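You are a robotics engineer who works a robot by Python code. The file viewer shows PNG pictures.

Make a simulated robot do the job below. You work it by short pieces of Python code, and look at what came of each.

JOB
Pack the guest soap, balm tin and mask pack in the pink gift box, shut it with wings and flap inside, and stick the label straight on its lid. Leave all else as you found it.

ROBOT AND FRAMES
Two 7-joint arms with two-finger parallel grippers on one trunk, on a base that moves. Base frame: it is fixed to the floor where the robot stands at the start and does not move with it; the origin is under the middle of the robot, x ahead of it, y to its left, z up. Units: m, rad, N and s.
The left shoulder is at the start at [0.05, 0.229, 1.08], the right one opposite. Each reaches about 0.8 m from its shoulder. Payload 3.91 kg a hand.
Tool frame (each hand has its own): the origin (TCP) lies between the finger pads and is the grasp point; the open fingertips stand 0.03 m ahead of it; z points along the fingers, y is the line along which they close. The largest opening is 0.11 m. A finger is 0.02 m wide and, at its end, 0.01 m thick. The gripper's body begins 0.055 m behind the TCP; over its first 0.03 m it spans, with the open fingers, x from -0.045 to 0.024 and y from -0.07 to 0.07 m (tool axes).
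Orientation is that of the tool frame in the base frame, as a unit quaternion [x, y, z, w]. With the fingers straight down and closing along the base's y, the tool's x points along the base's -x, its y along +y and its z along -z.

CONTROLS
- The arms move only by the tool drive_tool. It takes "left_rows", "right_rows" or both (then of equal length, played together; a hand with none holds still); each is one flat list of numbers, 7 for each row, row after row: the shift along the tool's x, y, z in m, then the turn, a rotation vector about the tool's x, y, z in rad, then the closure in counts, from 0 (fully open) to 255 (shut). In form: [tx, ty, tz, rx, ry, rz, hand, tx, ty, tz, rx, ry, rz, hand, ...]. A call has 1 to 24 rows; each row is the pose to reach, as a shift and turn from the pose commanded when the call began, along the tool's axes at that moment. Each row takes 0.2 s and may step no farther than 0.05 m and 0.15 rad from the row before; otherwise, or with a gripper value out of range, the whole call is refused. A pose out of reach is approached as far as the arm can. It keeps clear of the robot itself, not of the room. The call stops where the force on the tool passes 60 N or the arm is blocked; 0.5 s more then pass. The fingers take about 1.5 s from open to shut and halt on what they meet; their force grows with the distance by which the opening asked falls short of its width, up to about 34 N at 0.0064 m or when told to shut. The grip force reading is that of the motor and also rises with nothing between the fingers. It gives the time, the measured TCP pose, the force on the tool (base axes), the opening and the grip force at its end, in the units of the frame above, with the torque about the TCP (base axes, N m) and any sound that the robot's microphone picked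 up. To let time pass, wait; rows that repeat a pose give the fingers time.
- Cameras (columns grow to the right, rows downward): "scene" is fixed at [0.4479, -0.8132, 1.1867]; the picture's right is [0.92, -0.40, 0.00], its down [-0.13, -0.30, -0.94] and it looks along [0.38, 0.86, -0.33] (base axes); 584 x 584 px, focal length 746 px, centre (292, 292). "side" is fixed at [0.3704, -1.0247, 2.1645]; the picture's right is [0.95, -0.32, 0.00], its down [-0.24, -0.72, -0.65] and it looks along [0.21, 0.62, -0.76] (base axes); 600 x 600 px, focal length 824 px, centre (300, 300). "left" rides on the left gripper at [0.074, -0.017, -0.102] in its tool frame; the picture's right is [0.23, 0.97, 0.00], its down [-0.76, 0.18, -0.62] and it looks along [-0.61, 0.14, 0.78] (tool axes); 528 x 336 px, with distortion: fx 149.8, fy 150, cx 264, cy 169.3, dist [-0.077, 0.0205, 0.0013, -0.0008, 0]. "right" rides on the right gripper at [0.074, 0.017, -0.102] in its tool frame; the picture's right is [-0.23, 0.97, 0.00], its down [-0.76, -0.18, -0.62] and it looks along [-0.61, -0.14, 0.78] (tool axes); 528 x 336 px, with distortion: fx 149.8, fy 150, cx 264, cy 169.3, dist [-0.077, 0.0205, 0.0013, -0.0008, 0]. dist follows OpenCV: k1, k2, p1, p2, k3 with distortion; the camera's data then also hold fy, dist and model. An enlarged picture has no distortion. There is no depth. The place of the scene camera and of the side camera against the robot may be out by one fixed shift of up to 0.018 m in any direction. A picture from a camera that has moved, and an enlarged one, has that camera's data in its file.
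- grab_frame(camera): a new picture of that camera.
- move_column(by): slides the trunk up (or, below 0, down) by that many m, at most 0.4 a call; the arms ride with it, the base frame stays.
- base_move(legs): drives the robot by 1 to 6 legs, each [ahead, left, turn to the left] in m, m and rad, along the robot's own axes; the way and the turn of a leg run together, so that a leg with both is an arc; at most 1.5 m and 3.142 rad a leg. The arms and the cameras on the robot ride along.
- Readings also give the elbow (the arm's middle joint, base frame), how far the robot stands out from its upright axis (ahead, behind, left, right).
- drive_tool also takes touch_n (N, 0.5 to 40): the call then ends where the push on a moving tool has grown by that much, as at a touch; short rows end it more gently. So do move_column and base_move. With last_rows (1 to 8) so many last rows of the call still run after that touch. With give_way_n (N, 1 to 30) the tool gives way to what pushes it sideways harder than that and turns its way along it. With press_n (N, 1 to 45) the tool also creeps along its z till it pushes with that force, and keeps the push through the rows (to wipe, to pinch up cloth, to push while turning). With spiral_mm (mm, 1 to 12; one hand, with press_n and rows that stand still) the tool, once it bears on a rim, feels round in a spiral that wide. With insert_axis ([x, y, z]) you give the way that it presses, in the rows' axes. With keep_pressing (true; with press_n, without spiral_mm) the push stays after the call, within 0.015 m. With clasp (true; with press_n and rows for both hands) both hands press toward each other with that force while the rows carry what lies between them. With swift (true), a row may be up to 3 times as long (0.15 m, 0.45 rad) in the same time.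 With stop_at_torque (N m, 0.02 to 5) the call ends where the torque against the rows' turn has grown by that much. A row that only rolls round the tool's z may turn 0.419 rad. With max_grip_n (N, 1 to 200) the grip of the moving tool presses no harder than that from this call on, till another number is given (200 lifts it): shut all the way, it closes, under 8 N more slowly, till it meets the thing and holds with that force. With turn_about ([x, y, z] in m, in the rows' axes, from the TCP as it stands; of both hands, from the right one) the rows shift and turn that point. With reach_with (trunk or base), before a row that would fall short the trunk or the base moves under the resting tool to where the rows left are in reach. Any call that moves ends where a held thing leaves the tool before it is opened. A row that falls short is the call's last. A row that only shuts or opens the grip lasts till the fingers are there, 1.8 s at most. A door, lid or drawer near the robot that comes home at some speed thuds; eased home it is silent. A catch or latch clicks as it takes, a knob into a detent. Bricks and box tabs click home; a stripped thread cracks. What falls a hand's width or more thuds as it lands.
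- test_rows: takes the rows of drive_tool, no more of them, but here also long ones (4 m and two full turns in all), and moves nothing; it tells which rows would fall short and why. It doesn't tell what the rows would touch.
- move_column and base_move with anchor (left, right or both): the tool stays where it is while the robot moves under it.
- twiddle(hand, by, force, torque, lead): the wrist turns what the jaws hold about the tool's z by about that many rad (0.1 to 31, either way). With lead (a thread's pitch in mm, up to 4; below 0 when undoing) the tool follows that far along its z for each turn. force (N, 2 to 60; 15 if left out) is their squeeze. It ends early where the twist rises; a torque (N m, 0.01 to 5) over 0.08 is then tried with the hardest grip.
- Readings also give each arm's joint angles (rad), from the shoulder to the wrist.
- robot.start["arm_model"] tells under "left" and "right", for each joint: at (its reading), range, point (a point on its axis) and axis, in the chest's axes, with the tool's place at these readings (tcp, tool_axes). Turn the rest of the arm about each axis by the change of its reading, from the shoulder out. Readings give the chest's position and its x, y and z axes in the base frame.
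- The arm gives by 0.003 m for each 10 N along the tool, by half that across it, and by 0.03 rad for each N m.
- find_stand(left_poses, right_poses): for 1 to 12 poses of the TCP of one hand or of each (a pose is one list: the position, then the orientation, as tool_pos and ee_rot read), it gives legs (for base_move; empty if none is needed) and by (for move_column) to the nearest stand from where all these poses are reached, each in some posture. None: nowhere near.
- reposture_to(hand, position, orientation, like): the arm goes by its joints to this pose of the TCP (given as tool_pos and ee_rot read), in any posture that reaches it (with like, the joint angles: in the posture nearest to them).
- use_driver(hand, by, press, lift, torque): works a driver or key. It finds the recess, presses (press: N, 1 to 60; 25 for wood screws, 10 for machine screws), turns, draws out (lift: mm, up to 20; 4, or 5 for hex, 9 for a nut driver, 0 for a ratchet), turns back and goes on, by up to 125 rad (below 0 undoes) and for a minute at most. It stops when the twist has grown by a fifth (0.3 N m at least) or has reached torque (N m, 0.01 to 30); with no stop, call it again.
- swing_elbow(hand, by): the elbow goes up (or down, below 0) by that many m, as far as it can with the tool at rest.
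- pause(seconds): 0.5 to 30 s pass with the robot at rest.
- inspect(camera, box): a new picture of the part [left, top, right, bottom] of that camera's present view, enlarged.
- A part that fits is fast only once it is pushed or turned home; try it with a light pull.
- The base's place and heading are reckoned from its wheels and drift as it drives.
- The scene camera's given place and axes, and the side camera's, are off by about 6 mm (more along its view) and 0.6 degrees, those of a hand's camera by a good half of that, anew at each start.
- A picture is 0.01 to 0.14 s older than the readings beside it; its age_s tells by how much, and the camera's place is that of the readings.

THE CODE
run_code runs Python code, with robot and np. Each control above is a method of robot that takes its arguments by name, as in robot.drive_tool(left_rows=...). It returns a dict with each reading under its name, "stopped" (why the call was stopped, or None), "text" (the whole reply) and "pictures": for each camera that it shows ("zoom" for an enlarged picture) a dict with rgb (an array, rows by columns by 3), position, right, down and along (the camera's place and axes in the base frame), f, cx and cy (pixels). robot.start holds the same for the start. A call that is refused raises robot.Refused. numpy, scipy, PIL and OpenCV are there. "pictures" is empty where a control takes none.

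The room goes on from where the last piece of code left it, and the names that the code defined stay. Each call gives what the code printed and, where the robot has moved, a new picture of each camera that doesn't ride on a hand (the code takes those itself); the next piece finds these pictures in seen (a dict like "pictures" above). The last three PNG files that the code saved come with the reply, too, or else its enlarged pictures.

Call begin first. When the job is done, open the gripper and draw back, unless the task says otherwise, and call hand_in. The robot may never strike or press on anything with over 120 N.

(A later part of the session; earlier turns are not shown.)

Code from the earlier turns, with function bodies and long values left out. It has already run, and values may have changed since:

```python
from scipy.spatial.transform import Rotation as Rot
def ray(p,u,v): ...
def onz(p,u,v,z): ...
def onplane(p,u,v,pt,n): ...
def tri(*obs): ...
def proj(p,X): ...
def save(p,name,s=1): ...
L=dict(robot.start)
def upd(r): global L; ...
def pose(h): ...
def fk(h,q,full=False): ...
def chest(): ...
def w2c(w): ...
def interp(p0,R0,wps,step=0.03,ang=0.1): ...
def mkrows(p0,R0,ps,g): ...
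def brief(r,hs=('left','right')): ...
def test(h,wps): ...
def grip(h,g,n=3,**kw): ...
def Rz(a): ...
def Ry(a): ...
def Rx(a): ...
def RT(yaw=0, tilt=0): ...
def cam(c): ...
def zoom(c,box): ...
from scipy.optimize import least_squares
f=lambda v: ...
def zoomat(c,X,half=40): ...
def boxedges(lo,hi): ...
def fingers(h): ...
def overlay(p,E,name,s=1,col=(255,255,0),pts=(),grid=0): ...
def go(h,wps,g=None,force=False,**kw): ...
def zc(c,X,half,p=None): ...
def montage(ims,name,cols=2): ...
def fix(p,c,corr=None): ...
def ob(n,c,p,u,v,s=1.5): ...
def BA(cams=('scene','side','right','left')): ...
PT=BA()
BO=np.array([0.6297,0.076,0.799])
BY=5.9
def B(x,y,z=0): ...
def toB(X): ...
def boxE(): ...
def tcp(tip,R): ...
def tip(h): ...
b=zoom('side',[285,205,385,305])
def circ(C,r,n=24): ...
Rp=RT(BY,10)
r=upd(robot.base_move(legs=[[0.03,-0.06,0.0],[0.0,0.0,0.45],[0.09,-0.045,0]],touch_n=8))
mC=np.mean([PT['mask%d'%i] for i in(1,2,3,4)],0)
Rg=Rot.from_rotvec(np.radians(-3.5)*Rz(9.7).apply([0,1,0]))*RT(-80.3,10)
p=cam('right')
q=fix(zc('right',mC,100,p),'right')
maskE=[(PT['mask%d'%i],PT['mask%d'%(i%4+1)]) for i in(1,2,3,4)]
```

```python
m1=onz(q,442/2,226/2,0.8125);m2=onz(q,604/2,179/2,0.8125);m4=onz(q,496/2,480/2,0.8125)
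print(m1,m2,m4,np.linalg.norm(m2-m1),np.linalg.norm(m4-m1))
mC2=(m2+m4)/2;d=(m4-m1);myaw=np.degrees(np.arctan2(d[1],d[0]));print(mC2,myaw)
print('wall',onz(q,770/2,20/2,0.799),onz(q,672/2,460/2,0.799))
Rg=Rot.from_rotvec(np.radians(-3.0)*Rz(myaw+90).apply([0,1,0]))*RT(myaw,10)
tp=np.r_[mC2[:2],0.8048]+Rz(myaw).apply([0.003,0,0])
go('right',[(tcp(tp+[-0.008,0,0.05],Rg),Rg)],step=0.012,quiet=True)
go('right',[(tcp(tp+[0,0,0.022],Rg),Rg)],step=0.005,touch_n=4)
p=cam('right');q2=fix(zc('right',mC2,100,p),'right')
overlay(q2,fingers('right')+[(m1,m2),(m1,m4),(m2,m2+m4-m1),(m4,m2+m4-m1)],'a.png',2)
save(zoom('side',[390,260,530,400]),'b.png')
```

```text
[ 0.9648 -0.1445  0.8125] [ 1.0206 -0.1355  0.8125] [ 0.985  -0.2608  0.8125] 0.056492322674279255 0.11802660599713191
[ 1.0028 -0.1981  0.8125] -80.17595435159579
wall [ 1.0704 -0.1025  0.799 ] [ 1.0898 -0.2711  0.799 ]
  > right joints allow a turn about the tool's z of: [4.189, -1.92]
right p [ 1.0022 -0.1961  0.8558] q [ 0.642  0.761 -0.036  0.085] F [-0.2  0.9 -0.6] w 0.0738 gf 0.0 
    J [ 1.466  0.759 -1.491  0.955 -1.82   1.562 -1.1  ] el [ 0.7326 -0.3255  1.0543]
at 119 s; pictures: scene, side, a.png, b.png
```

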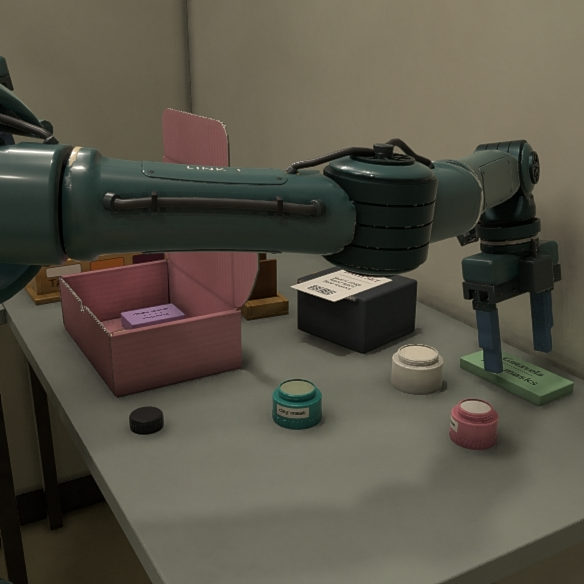

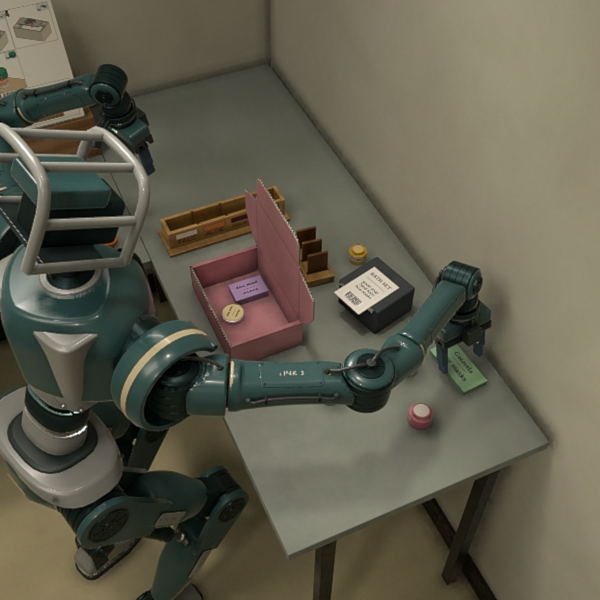

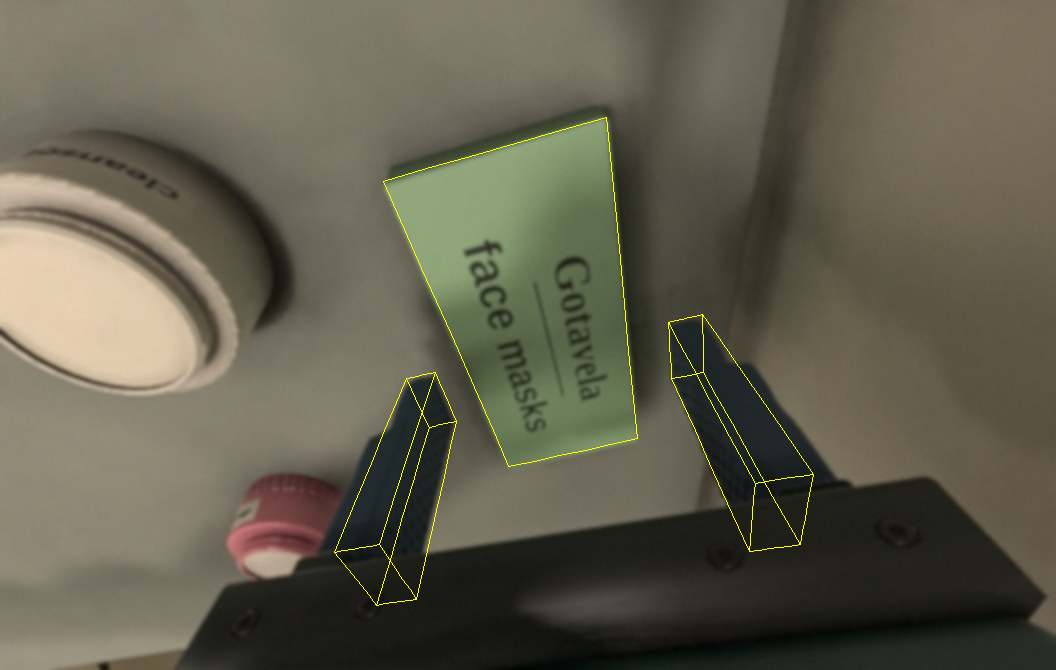

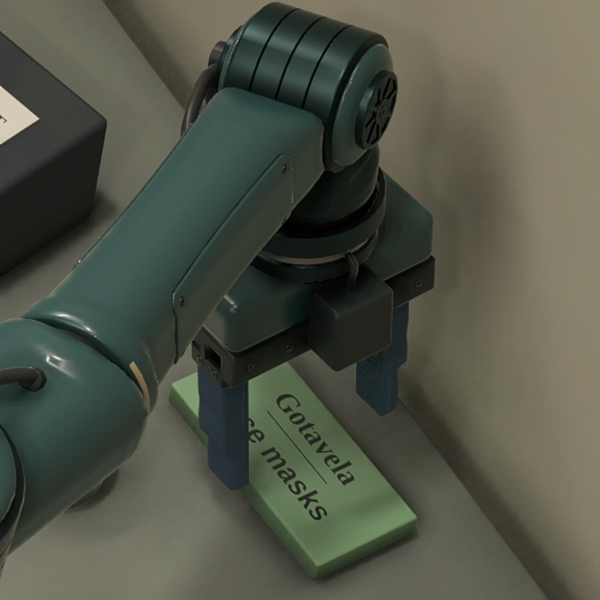

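```python
Rg=Rot.from_rotvec(np.radians(-1.0)*Rz(myaw+90).apply([0,1,0]))*RT(myaw,10)
tp[2]=0.8040
go('right',[(tcp(tp,Rg),Rg)],step=0.003,touch_n=3)
grip('right',255,n=3,max_grip_n=10)
mTip=tip('right');print(mTip)
go('right',[(tcp(tp+[-0.002,0,0.03],Rg),Rg)],step=0.008,quiet=True)
go('right',[(tcp(tp+[-0.02,0,0.09],Rg),Rg),(tcp([0.86,-0.25,0.94],Rg),RT(-60,10))],step=0.02)
save(cam('right'),'a.png',2)
```

```text
> right joints allow a turn about the tool's z of: [4.189, -1.745]
right p [ 1.0016 -0.1967  0.8335] q [ 0.641  0.763 -0.048  0.074] F [0.8 0.3 0. ] w 0.0738 gf 0.0 
    J [ 1.431  0.726 -1.496  0.888 -1.808  1.545 -1.131] el [ 0.7325 -0.3187  1.0462]
  > right joints allow a turn about the tool's z of: [4.189, -1.745]
right p [ 1.0015 -0.1968  0.8333] q [ 0.641  0.763 -0.048  0.074] F [ 0.7 -0.1  0. ] w 0.0578 gf 10.1 
    J [ 1.431  0.726 -1.496  0.888 -1.81   1.545 -1.131] el [ 0.7351 -0.3179  1.0463]
[ 1.003  -0.2018  0.8038]
  > right joints allow a turn about the tool's z of: [4.014, -1.745]
right p [ 0.8576 -0.245   0.9688] q [ 0.499  0.862 -0.042  0.075] F [-0.3  0.5 -0.8] w 0.0578 gf 9.2 
    J [ 1.62   1.222 -1.384  1.773 -1.67   1.868 -1.134] el [ 0.6669 -0.4523  1.0866]
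at 127 s; pictures: scene, side, a.png
```

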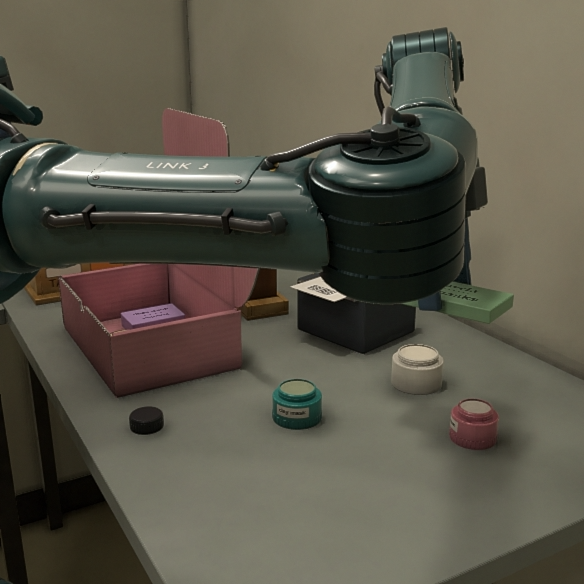

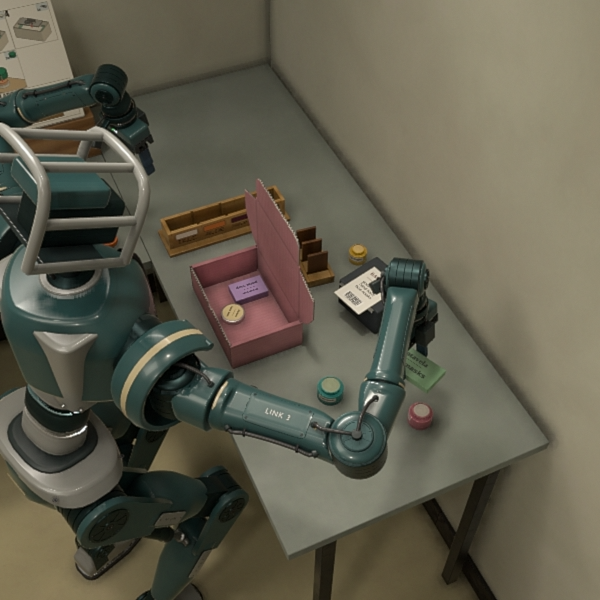

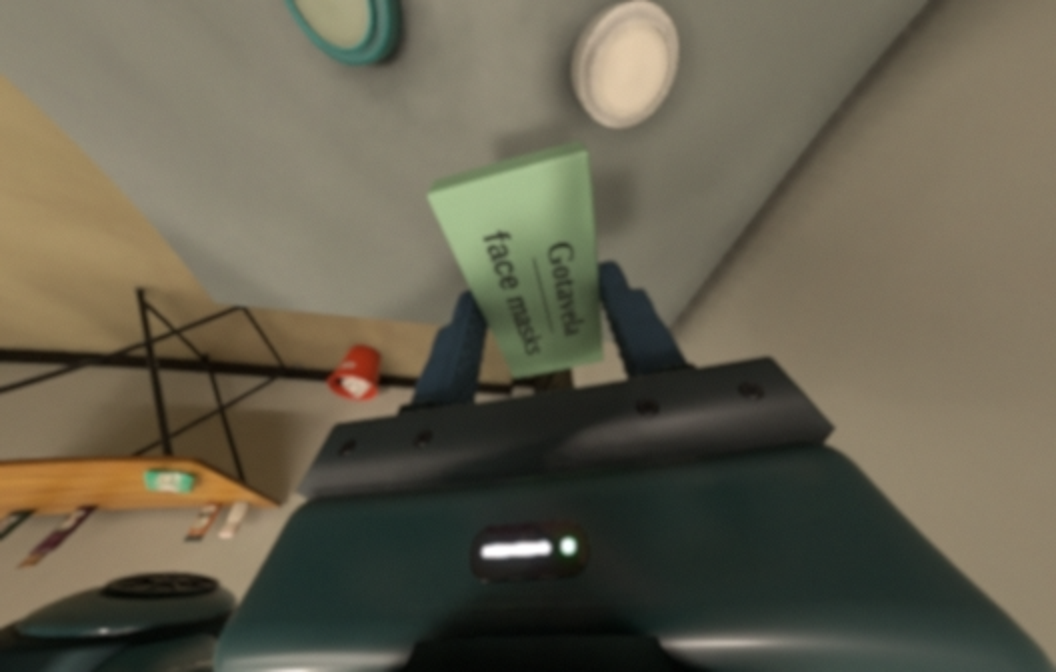

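```python
r=upd(robot.base_move(legs=[[-0.109,0.094,-0.336]],touch_n=8));brief(r);print(L['robot x, y, heading'],L['chest position'])
Rp=RT(BY,10)
go('right',[(tcp([0.59,-0.22,0.94],Rp),RT(-10,10)),(tcp(B(-0.015,-0.05,0.15),Rp),Rp)],step=0.02)
p=cam('right');q=fix(zc('right',B(0,0,0.03),115,p),'right')
overlay(q,boxE(),'a.png',2)
```

```text
left p [0.4873 0.3352 1.0502] q [-0.054  0.995  0.005  0.085] F [-0.3  0.5 -0.2] w 0.0616 gf 0.0 
    J [ 1.817  1.243 -1.265  2.128  1.799 -1.873  0.925] el [0.2657 0.5258 1.1146]
right p [ 0.635  -0.3605  0.9676] q [ 0.635  0.768 -0.054  0.067] F [ 0.7  0.  -0.4] w 0.0578 gf 9.5 
    J [ 1.62   1.22  -1.386  1.772 -1.67   1.868 -1.134] el [ 0.3856 -0.4931  1.0884]
[0.1585, -0.0048, 0.11] [0.1571, -0.0026, 1.078]
  > right joints allow a turn about the tool's z of: [4.712, -1.222]
right p [0.614  0.0252 0.9784] q [-0.052  0.995  0.003  0.088] F [-0.2 -0.3 -1. ] w 0.0578 gf 9.4 
    J [ 1.672  0.319 -1.415  1.682 -1.628  1.714 -1.784] el [ 0.5394 -0.2707  1.1127]
at 136 s; pictures: scene, side, a.png
```

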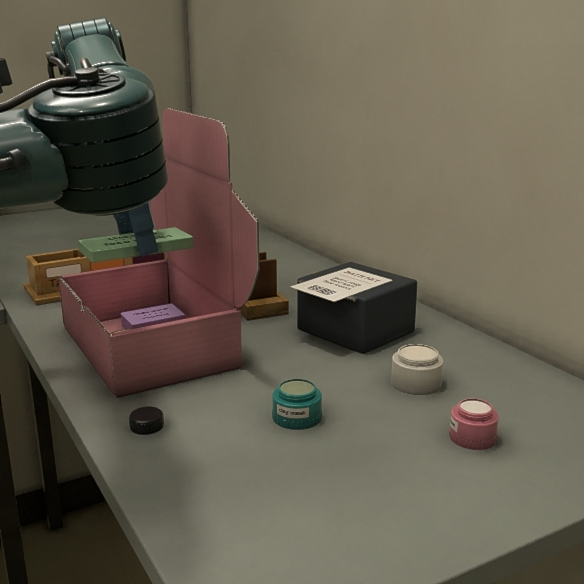

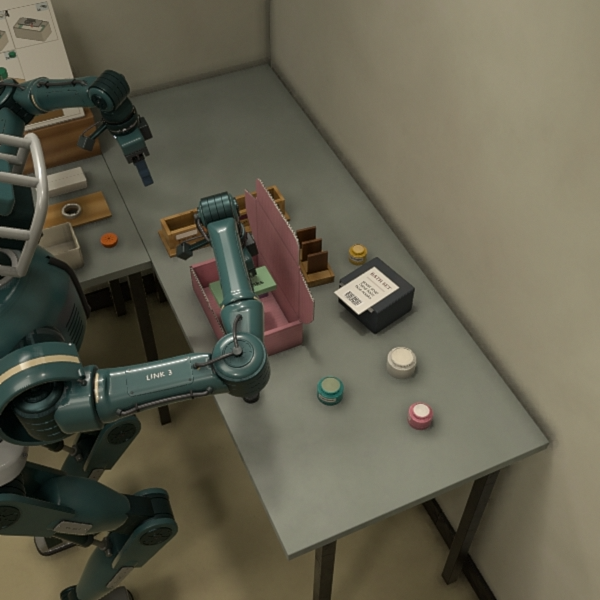

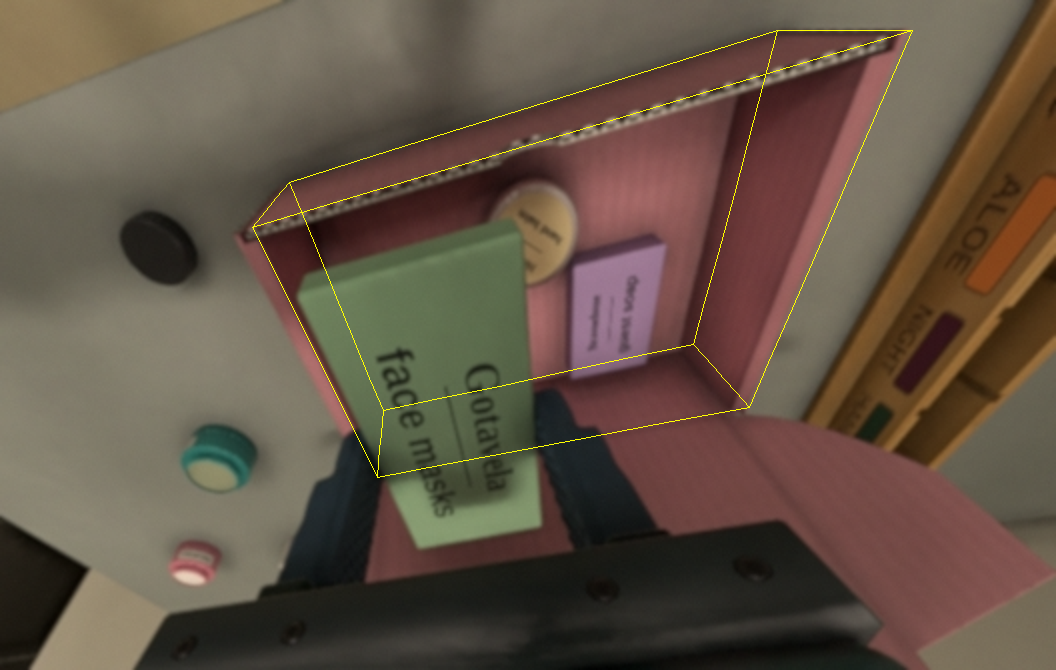

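```python
BO0,BY0=BO.copy(),BY
obs=[((-0.0765,-0.1175,0.074),(235,237)),((-0.0765,0.1175,0.074),(903,32)),((0.0765,0.1175,0.074),(746,412))]
for a_,uv in obs: print(a_,toB(onz(q,uv[0]/2,uv[1]/2,0.873)))
def res(x): return np.concatenate([proj(q,np.r_[x[:2],0.799]+Rz(x[2]).apply(a_))[0]*2-uv for a_,uv in obs])
s=least_squares(res,[BO[0],BO[1],BY],x_scale=[.001,.001,.1]);print(s.x,s.fun)
BO=np.r_[s.x[:2],0.799];BY=s.x[2]
_fix=fix
WT=dict(R=Rz(BY-BY0),o=BO0.copy(),n=BO.copy())
def W(X): return WT['n']+WT['R'].apply(np.array(X)-WT['o'])
def fix(p,c,corr=None):
    q=_fix(p,c,corr)
    if c in('scene','side'):
        q['position']=W(q['position'])
        for k in('right','down','along'): q[k]=WT['R'].apply(q[k])
    return q
Rp=RT(BY,10)
go('right',[(tcp(B(0.009,-0.053,0.088),Rp),Rp)],step=0.012)
def rectE(c,hx,hy,z0,z1): return [(B(*a_),B(*b_)) for a_,b_ in boxedges([c[0]-hx,c[1]-hy,z0],[c[0]+hx,c[1]+hy,z1])]
t=toB(tip('right'));print(t)
mE=rectE(t[:2]+[-0.003,0],0.059,0.029,t[2]-0.0048,t[2]+0.009)
a=fix(zoom('scene',[40,190,260,410]),'scene');overlay(a,boxE()+mE+fingers('right'),'a.png',1.5)
p=cam('right');overlay(fix(p,'right'),boxE()+mE,'b.png',2)
```

```text
(-0.0765, -0.1175, 0.074) [-0.075  -0.1264  0.074 ]
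(-0.0765, 0.1175, 0.074) [-0.077   0.1145  0.074 ]
(0.0765, 0.1175, 0.074) [0.0801 0.1169 0.074 ]
[0.6301 0.0718 6.4546] [ 8.0928 -3.6795 -5.3991 -1.3216 -2.4294 -5.3223]
  > right joints allow a turn about the tool's z of: [4.887, -1.047]
right p [0.6395 0.0187 0.9168] q [-0.057  0.995  0.004  0.087] F [-0.3 -1.1  0.1] w 0.0578 gf 9.3 
    J [ 1.573  0.34  -1.491  1.639 -1.733  1.604 -1.857] el [ 0.5383 -0.276   1.0813]
[ 0.0086 -0.0539  0.0883]
at 138 s; pictures: scene, side, a.png, b.png
```

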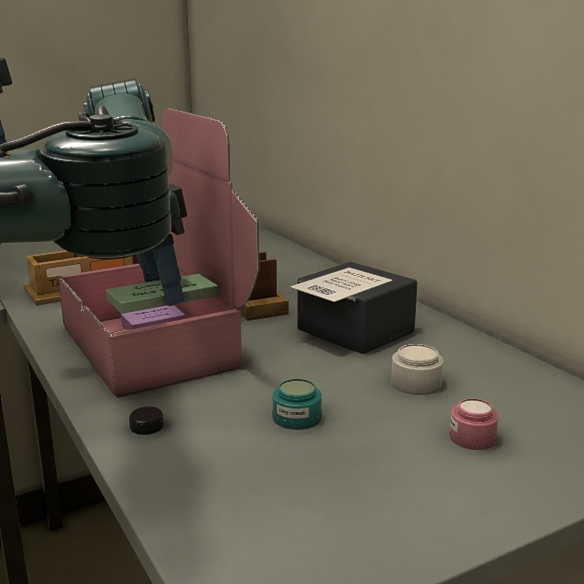

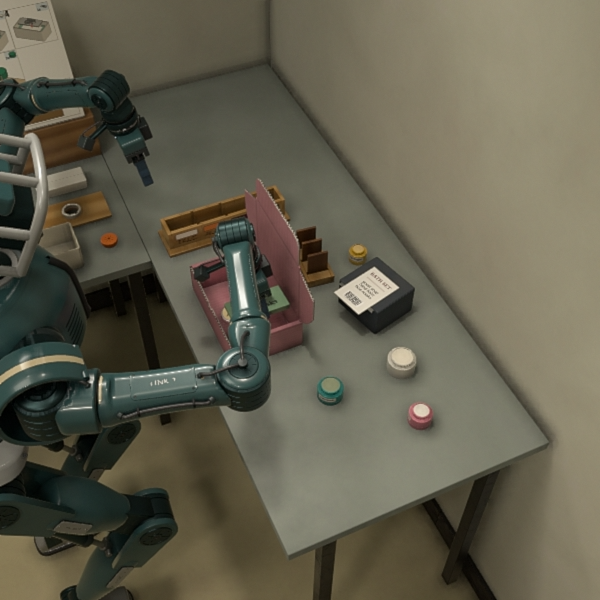

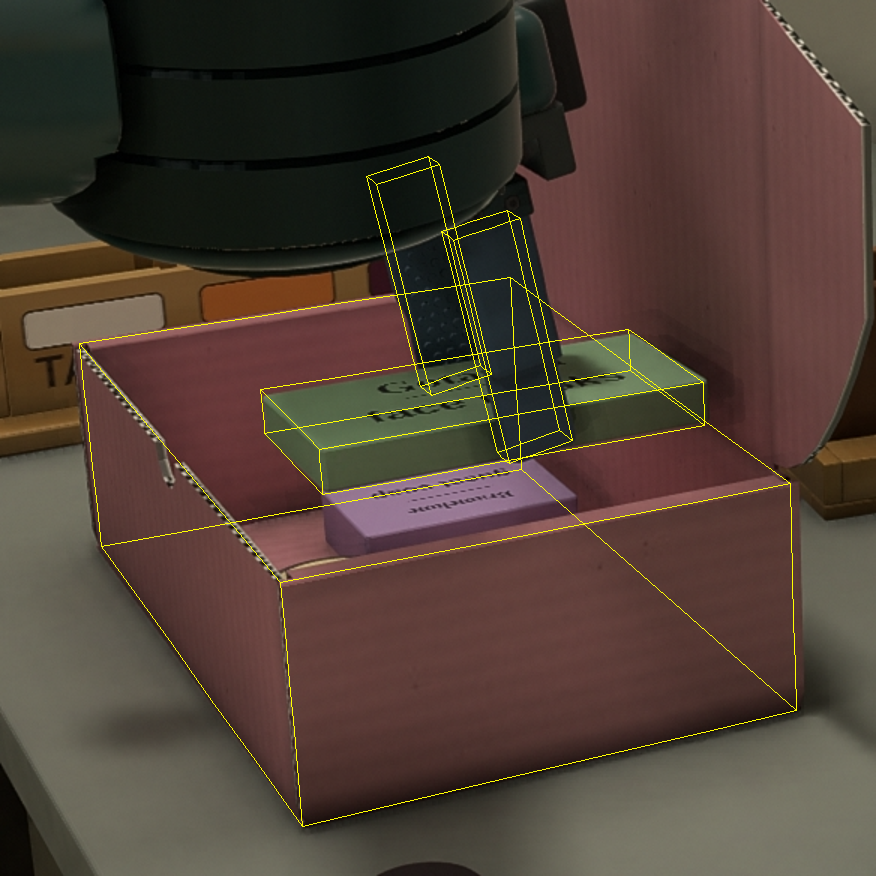

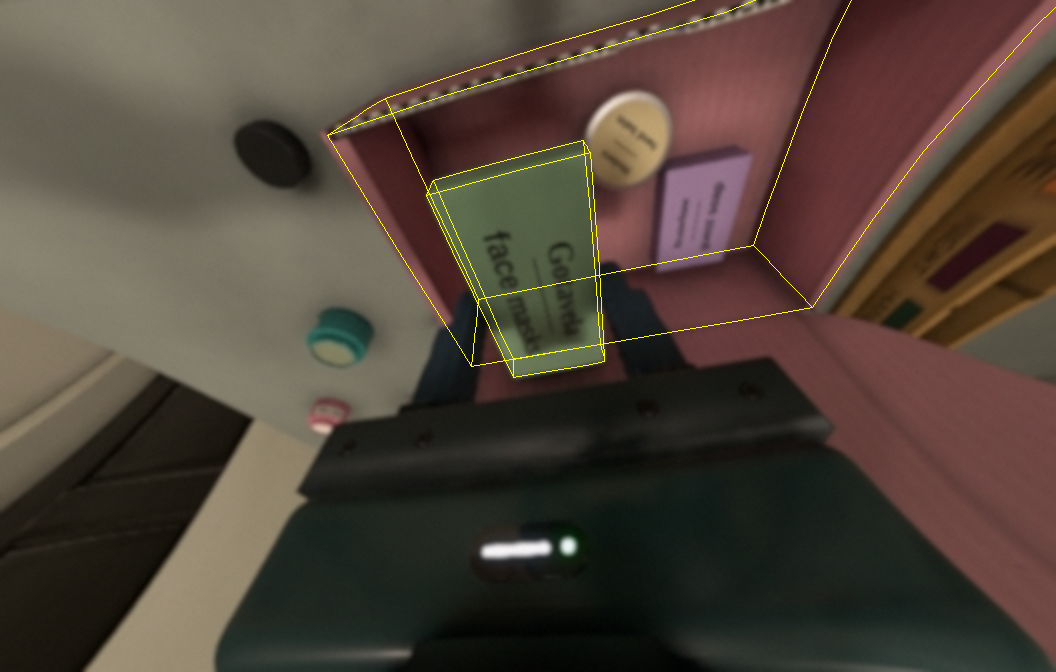

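```python
pf=fix(p,'right');print('tin',toB(onz(pf,629/2,139/2,0.814)),toB(onz(pf,586/2,143/2,0.814)))
go('right',[(tcp(B(0.013,-0.054,0.045),Rp),Rp)],step=0.006,touch_n=3,quiet=True)
print(toB(tip('right')))
go('right',[(tcp(B(0.013,-0.054,0.005),Rp),Rp)],step=0.003,touch_n=3)
print(toB(tip('right')))
save(cam('right'),'a.png',2)
```

```text
tin [-0.0284  0.0101  0.015 ] [-0.0316 -0.0141  0.015 ]
[ 0.0137 -0.0535  0.0447]
err 0.0035 0.009
STOPPED: stopped in row 14 (right hand): the force on the tool changed by as much as was asked; the commanded pose now lies on the row's line, as far along as the tool got
  > right joints allow a turn about the tool's z of: [5.236, -1.047]
  > stopped in row 14 (right hand): the force on the tool changed by as much as was asked; the commanded pose now lies on the row's line, as far along as the tool got
right p [0.6443 0.0188 0.837 ] q [-0.052  0.995  0.007  0.088] F [-0.3  0.5 -1.1] w 0.0578 gf 9.1 
    J [ 1.445  0.337 -1.581  1.609 -1.861  1.47  -1.852] el [ 0.5366 -0.2741  1.0377]
[ 0.0135 -0.0542  0.0085]
at 144 s; pictures: scene, side, a.png
```

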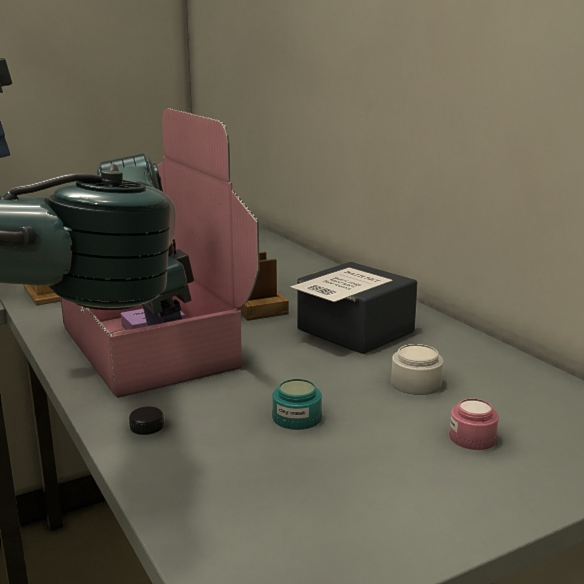

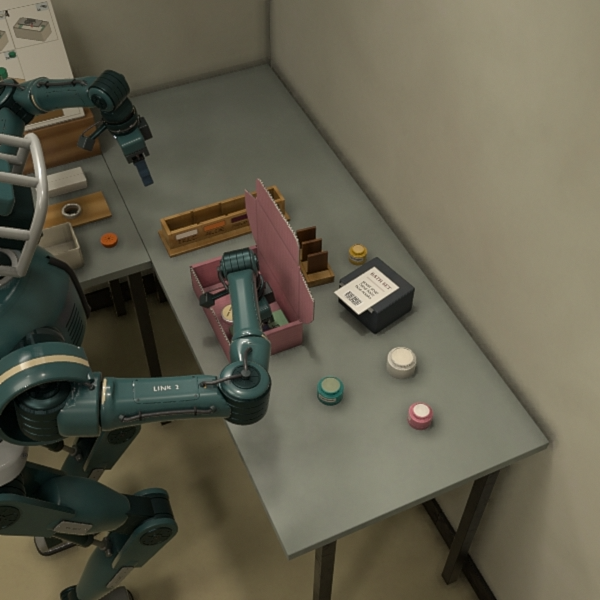

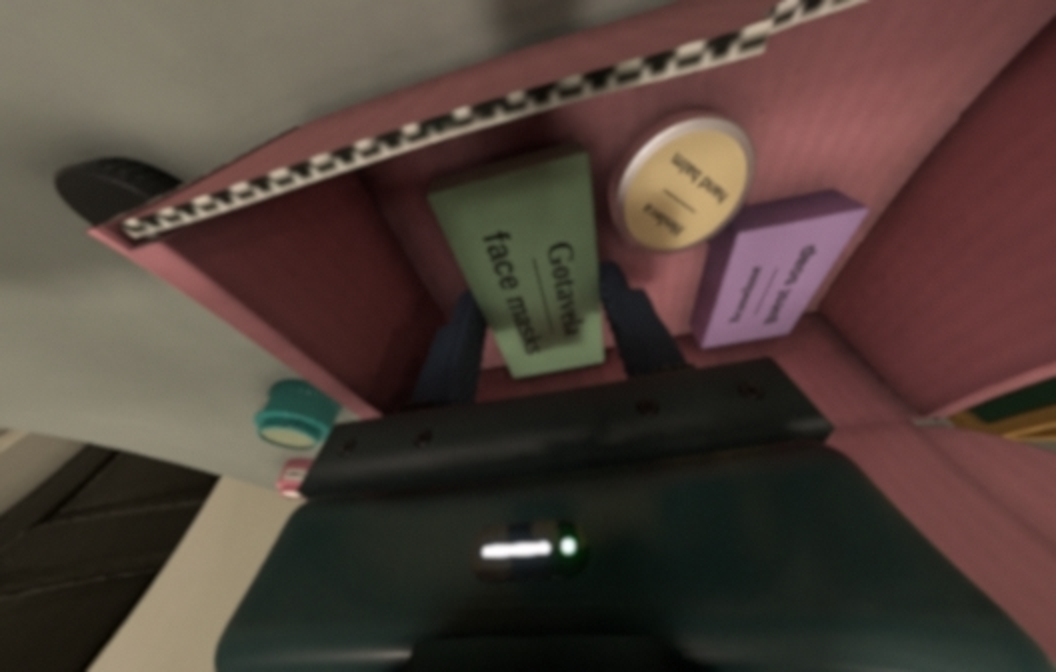

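```python
grip('right',w2c(0.068),n=4)
go('right',[(tcp(B(0.012,-0.054,0.04),Rp),Rp)],step=0.01,quiet=True)
go('right',[(tcp(B(-0.005,-0.05,0.13),Rp),Rp)],step=0.02,quiet=True)
save(cam('right'),'c.png',2)
Rl=RT(BY,45)
go('right',[(tcp(B(-0.05,-0.08,0.17),Rp),Rp),([0.50,-0.22,1.0],RT(BY,25))],step=0.025)
a=fix(zoom('scene',[190,170,300,330]),'scene');a2=fix(zoom('scene',[140,95,250,205]),'scene')
b=fix(zoom('side',[235,170,335,270]),'side');b2=fix(zoom('side',[240,255,340,355]),'side')
montage([a,a2],'a.png');montage([b,b2],'b.png')
```

```text
> right joints allow a turn about the tool's z of: [5.236, -1.047]
right p [0.6443 0.0187 0.837 ] q [-0.052  0.995  0.007  0.088] F [0.6 0.6 0.1] w 0.0676 gf 0.0 
    J [ 1.445  0.335 -1.581  1.609 -1.861  1.47  -1.852] el [ 0.5366 -0.2741  1.0377]
NOT RUN: right hand would fall short: row 2 (row 2: joint 4 at its end (1 is at the shoulder); short by 0.028 m and 0.035 rad; the last pose is in reach with the trunk moved by -0.05 m; with reach_with the robot looks for a place from which the rows are in reach)
Traceback (most recent call last):
  File "code30", line 7, in <module>
    go('right',[(tcp(B(-0.05,-0.08,0.17),Rp),Rp),([0.50,-0.22,1.0],RT(BY,25))],step=0.025)
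    ~~^^^^^^^^^^^^^^^^^^^^^^^^^^^^^^^^^^^^^^^^^^^^^^^^^^^^^^^^^^^^^^^^^^^^^^^^^^^^^^^^^^^^
  File "code7", line 27, in go
    print('NOT RUN:',t);raise RuntimeError('reach')
                        ^^^^^^^^^^^^^^^^^^^^^^^^^^^
RuntimeError: reach
at 148 s; pictures: scene, side, c.png
```

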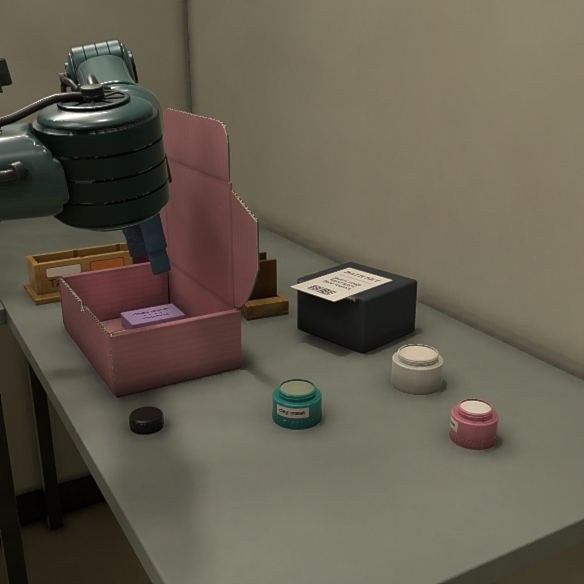

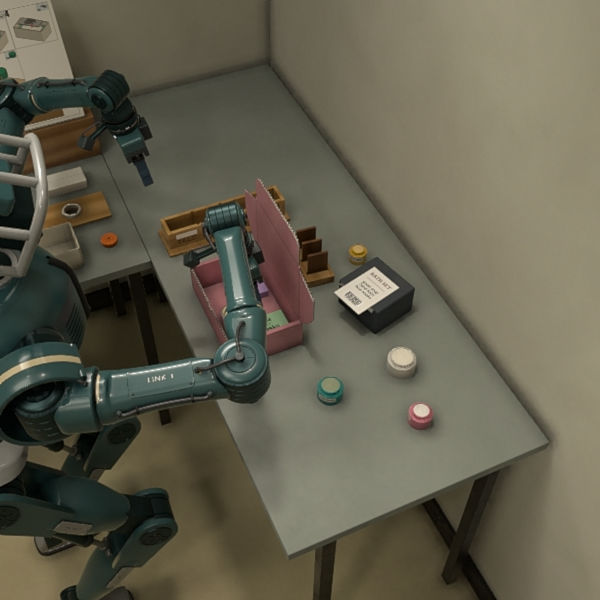

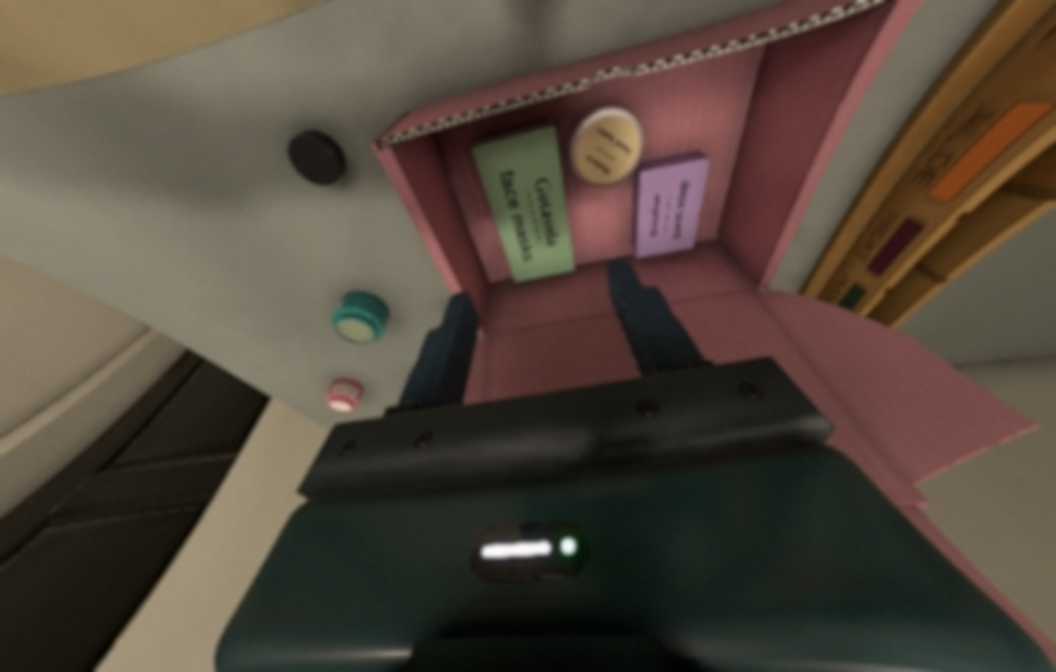

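```python
go('right',[(tcp(B(-0.05,-0.08,0.17),Rp),Rp),([0.50,-0.25,1.06],RT(BY,5))],step=0.025)
a=fix(zoom('scene',[165,175,305,315]),'scene');a2=fix(zoom('scene',[140,95,250,205]),'scene')
b=fix(zoom('side',[215,170,315,270]),'side');b2=fix(zoom('side',[240,240,340,340]),'side')
montage([a,a2],'a.png');montage([b,b2],'b.png')
```

```text
> right joints allow a turn about the tool's z of: [5.061, -0.873]
right p [ 0.4991 -0.2516  1.0578] q [-0.053  0.998  0.008  0.043] F [-0.6  0.1  0.6] w 0.0676 gf 0.1 
    J [ 1.789  1.257 -1.154  2.238 -1.176  1.951 -2.072] el [ 0.3717 -0.5009  1.1114]
at 151 s; pictures: scene, side, a.png, b.png
```

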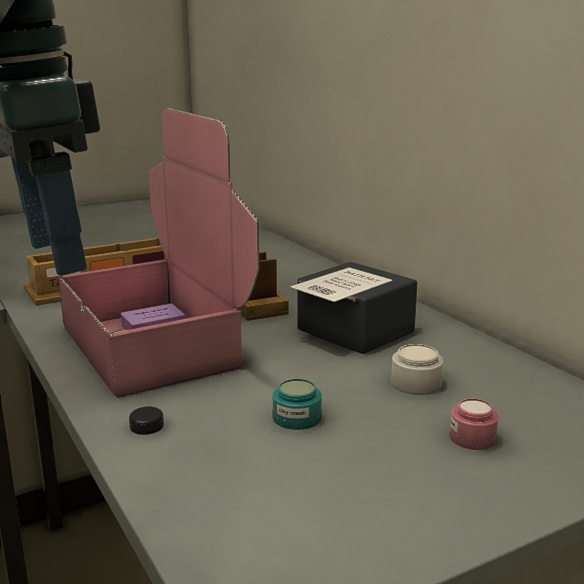

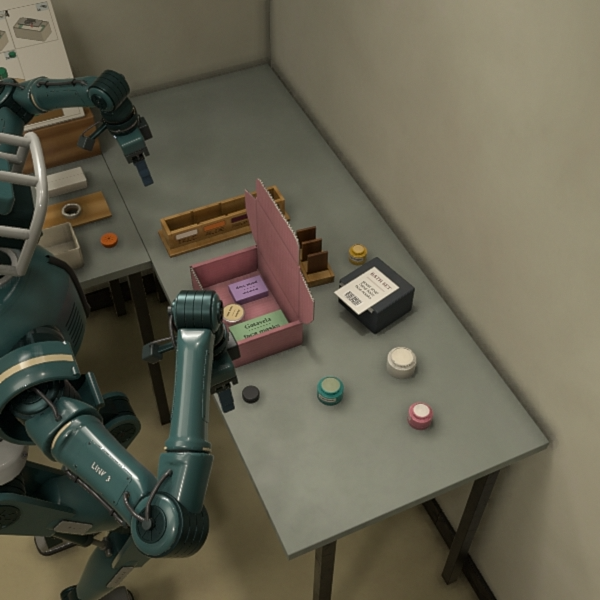

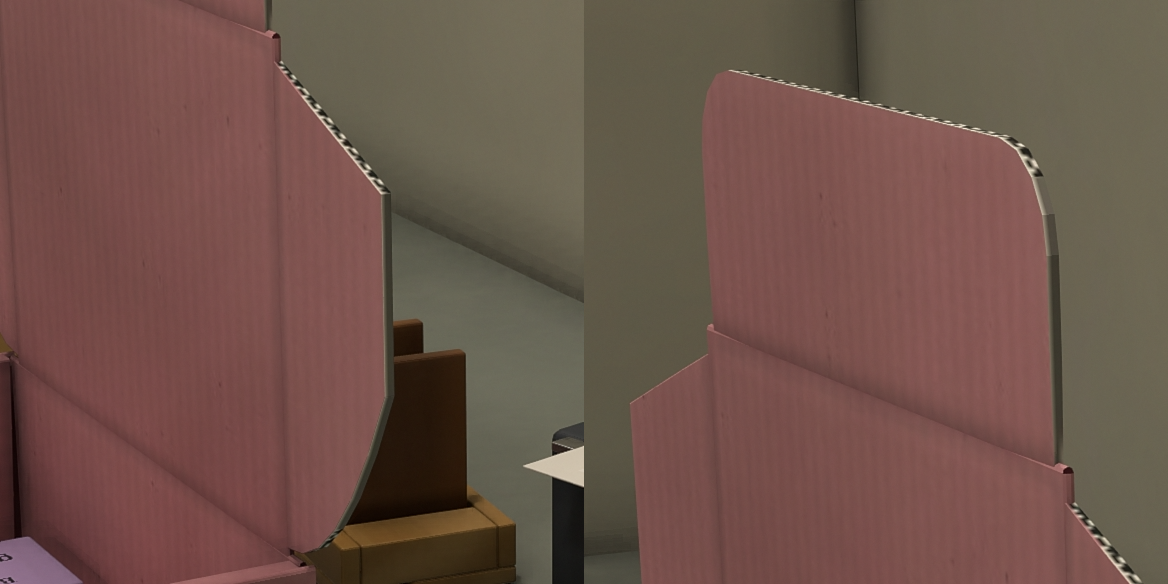

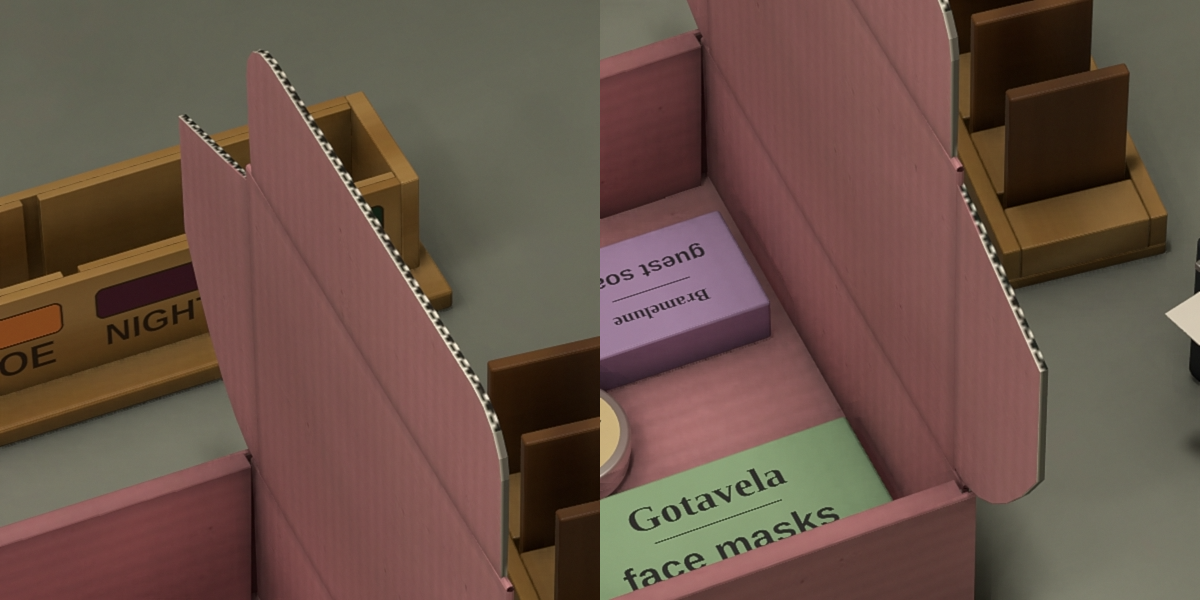

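```python
for n,o in [('lid top near',((a,276,35),(b2,358,168))),('wing top inner',((a,280,63),(b2,361,187))),('wing out top',((a,385,193),(b2,441,370))),('wing out bot',((a,386,397),(b2,439,478))),('crease bot',((a,289,548),(b2,355,470))),('far crease bot',((a,13,357),(b2,103,38))),
 ('flap top far',((a2,144,71),(b,257,52))),('flap top near',((a2,419,138),(b,478,400))),('lid top far',((a2,127,327),(b,249,167))),('wing far',((a2,47,404),(b,179,117))),('flap side near',((a2,466,256),(b,501,480)))]:
    X,e=tri(*o);print(n,toB(X),e)
ex=Rz(BY).apply([1,0,0])
for uv in[(280,63),(385,193),(386,397),(355,500),(335,532),(315,550),(289,548),(290,590),(316,568)]:
    print(uv,toB(onplane(a,*uv,B(0.0755,0,0),ex)))
```

```text
lid top near [ 0.0764 -0.1063  0.2242] [0.0003, 0.0003]
wing top inner [ 0.0767 -0.1079  0.2168] [0.0002, 0.0002]
wing out top [ 0.0764 -0.17    0.1947] [0.0004, 0.0004]
wing out bot [ 0.0771 -0.1685  0.1394] [0.0002, 0.0002]
crease bot [ 0.0751 -0.1092  0.0779] [0.0001, 0.0001]
far crease bot [0.0761 0.1163 0.0731] [0.0001, 0.0001]
flap top far [0.0756 0.0902 0.2886] [0.0019, 0.0019]
flap top near [ 0.0734 -0.0868  0.291 ] [0.0005, 0.0005]
lid top far [0.0757 0.1075 0.2232] [0.0001, 0.0001]
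wing far [0.0746 0.1721 0.1931] [0.0001, 0.0001]
flap side near [ 0.076  -0.101   0.2682] [0.0004, 0.0004]
(280, 63) [ 0.0755 -0.111   0.2175]
(385, 193) [ 0.0755 -0.1727  0.1954]
(386, 397) [ 0.0755 -0.1714  0.1405]
(355, 500) [ 0.0755 -0.1517  0.1057]
(335, 532) [ 0.0755 -0.1387  0.0923]
(315, 550) [ 0.0755 -0.1255  0.0826]
(289, 548) [ 0.0755 -0.1082  0.0774]
(290, 590) [ 0.0755 -0.108   0.0646]
(316, 568) [ 0.0755 -0.1259  0.0774]
at 151 s; pictures: none, as the robot has not moved
```

```python
HB=np.array([0.077,0,0.0745]);CY=0.106;LL=0.1495;FL=0.067
def cs(a): return np.cos(np.radians(a)),np.sin(np.radians(a))
def lidax(al):
    c,s=cs(al);return np.array([-s,0,c]),np.array([-c,0,-s])
EY=np.array([0,1.,0])
def wingax(sg,al,ph):
    es,ew=lidax(al);c,s=cs(ph);return es,sg*EY*c+ew*s
def Bv(v): return Rz(BY).apply(v)
def frame(z,x):
    z=np.array(z,float);z/=np.linalg.norm(z);x=np.array(x,float);x=x-z*(x@z);x/=np.linalg.norm(x)
    return Rot.from_matrix(np.array([x,np.cross(z,x),z]).T)
def wingpose(sg,al,ph,s,w,gam,camside,back=0,side=0):
    es,eo=wingax(sg,al,ph);c,sn=cs(gam)
    z=-(es*c+eo*sn);x=camside*(eo*c-es*sn)
    t=HB+sg*CY*EY+s*es+w*eo-z*back+side*sg*EY
    R=frame(Bv(z),Bv(x));return tcp(B(*t),R),R
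WO=[(0.003,0),(0.008,0.018),(0.018,0.031),(0.031,0.045),(0.066,0.064),(0.120,0.065),(0.142,0)]
FO=[(-0.102,0),(-0.102,0.047),(-0.096,0.061),(-0.082,0.067),(0.082,0.067),(0.096,0.061),(0.102,0.047),(0.102,0)]
def poly(ps): return [(B(*ps[i]),B(*ps[i+1])) for i in range(len(ps)-1)]
def lidE(al,phl=0,phr=0,ps=0):
    es,ew=lidax(al);E=poly([HB+CY*EY,HB+CY*EY+LL*es,HB-CY*EY+LL*es,HB-CY*EY])
    for sg,ph in((1,phl),(-1,phr)):
        _,eo=wingax(sg,al,ph);E+=poly([HB+sg*CY*EY+s*es+w*eo for s,w in WO])
    c,s=cs(ps);ef=es*c+ew*s
    return E+poly([HB+LL*es+y*EY+l*ef for y,l in FO])
def RW(al,ph,**k): return wingpose(-1,al,ph,0.085,0.046,40,-1,**k)
def LW(al,ph,**k): return wingpose(1,al,ph,0.095,0.046,15,1,**k)
print(RW(0,0,back=0.06)[0],RW(0,0)[1].as_matrix())
mid=(np.array([0.60,-0.25,1.05]),RT(-50,0))
pr=[mid,RW(0,0,back=0.07),RW(0,0)]+[RW(0,ph) for ph in(20,40,60,80,95)]+[RW(al,95) for al in(15,30,48)]
print(test('right',pr))
pl=[(np.array([0.6,0.30,1.1]),RT(-40,0)),LW(0,0,back=0.06),LW(0,0)]+[LW(0,ph) for ph in(20,40,60,80,95)]+[LW(al,95) for al in(15,30,48)]+[LW(48,95,back=0.06)]
print(test('left',pl))
overlay(a,lidE(0),'a.png');overlay(b,lidE(0),'b.png')
```

```text
[ 0.7302 -0.128   1.0274] [[-0.0861  0.9937 -0.0723]
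 [ 0.7612  0.1124  0.6387]
 [ 0.6428 -0.     -0.766 ]]
right hand would fall short: row 8, 9, 10, 11 (row 8: joint 7 at its end (1 is at the shoulder); short by 0.006 m and 1.92 rad; another posture of the arm reaches the last pose; with reach_with the robot looks for a place from which the rows are in reach)
left hand would fall short: row 12 (row 12: joint 4 at its end (1 is at the shoulder); short by 0.038 m and 0.0 rad; the last pose is in reach with the trunk moved by 0.1 m; with reach_with the robot looks for a place from which the rows are in reach)
at 151 s; pictures: scene, side, a.png, b.png
```

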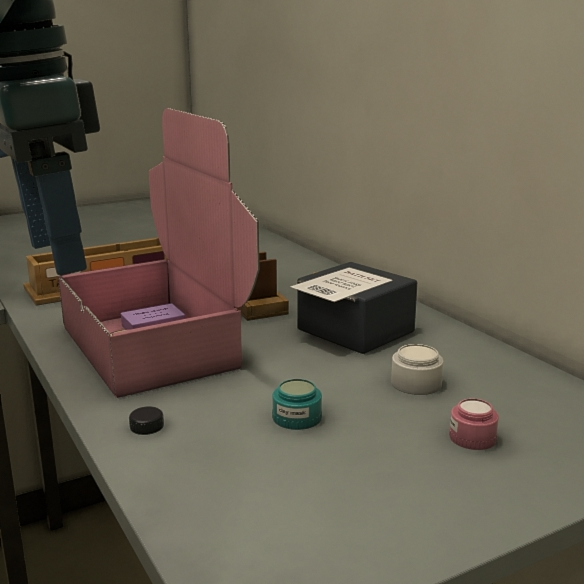

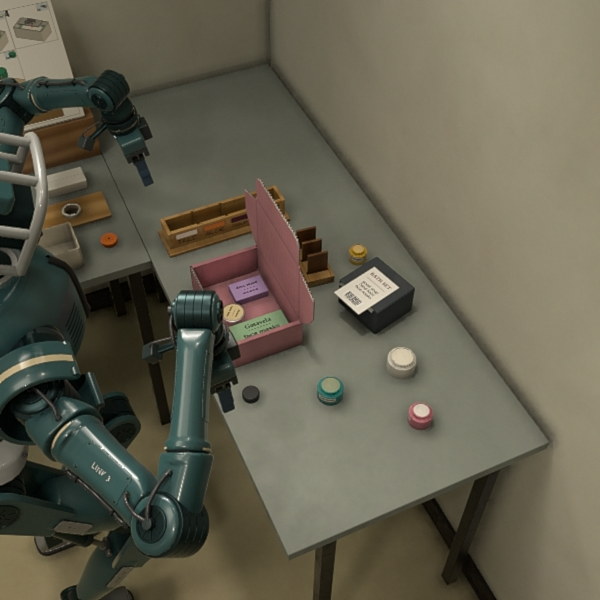

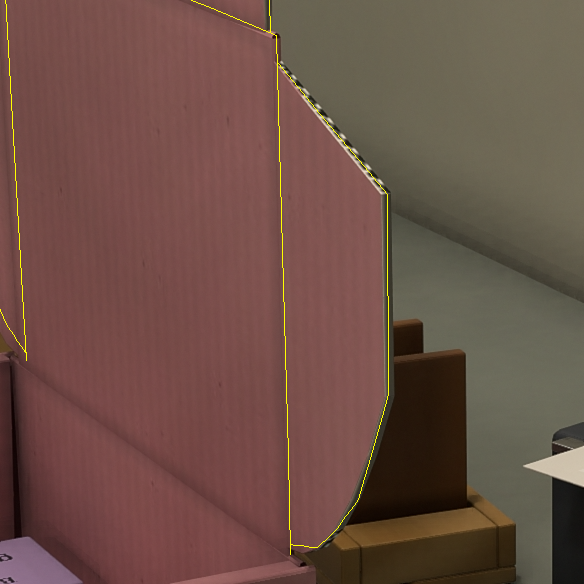

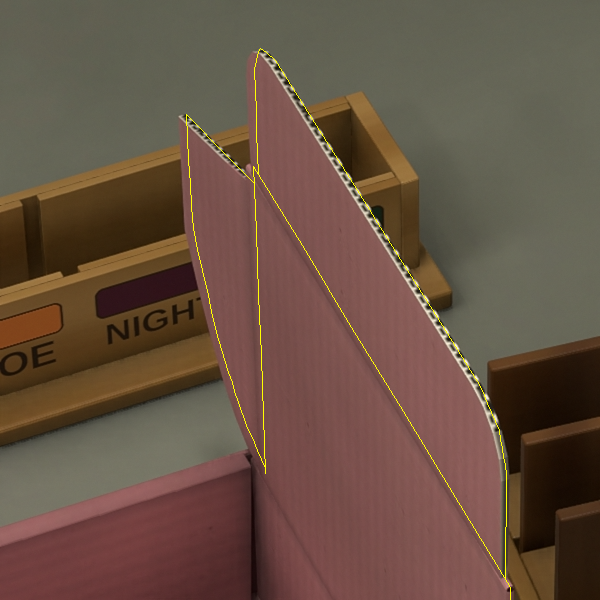

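```python
r=upd(robot.move_column(by=0.08));brief(r);print(L['chest position'])
go('left',[(np.array([0.6,0.31,1.12]),RT(-40,0)),LW(0,0,back=0.075)],g=w2c(0.035),step=0.025)
p=cam('left');q=fix(zc('left',B(0.077,0.15,0.18),80,p),'left')
overlay(q,lidE(0)+fingers('left'),'a.png',2)
b=fix(zoom('side',[195,150,315,270]),'side');overlay(b,lidE(0)+fingers('left'),'b.png')
```

```text
left p [0.4878 0.335  1.1283] q [-0.054  0.995  0.003  0.084] F [-0.1 -0.4  0.7] w 0.0616 gf 0.1 
    J [ 1.822  1.243 -1.272  2.128  1.799 -1.871  0.923] el [0.2651 0.528  1.1916]
right p [ 0.4994 -0.2503  1.1357] q [-0.055  0.997  0.008  0.043] F [ 0.5 -0.1 -0.5] w 0.0676 gf 0.0 
    J [ 1.845  1.26  -1.208  2.236 -1.168  1.939 -2.08 ] el [ 0.3685 -0.501   1.1978]
[0.1583, -0.0016, 1.1564]
  > left joints allow a turn about the tool's z of: [2.094, -4.014]
left p [0.6857 0.259  1.0715] q [ 0.66   0.74  -0.087  0.097] F [-0.7 -0.6  0.2] w 0.035 gf 0.1 
    J [ 1.653  0.665 -1.382  1.281  1.777 -1.662 -0.909] el [0.4161 0.433  1.1813]
at 157 s; pictures: scene, side, a.png, b.png
```

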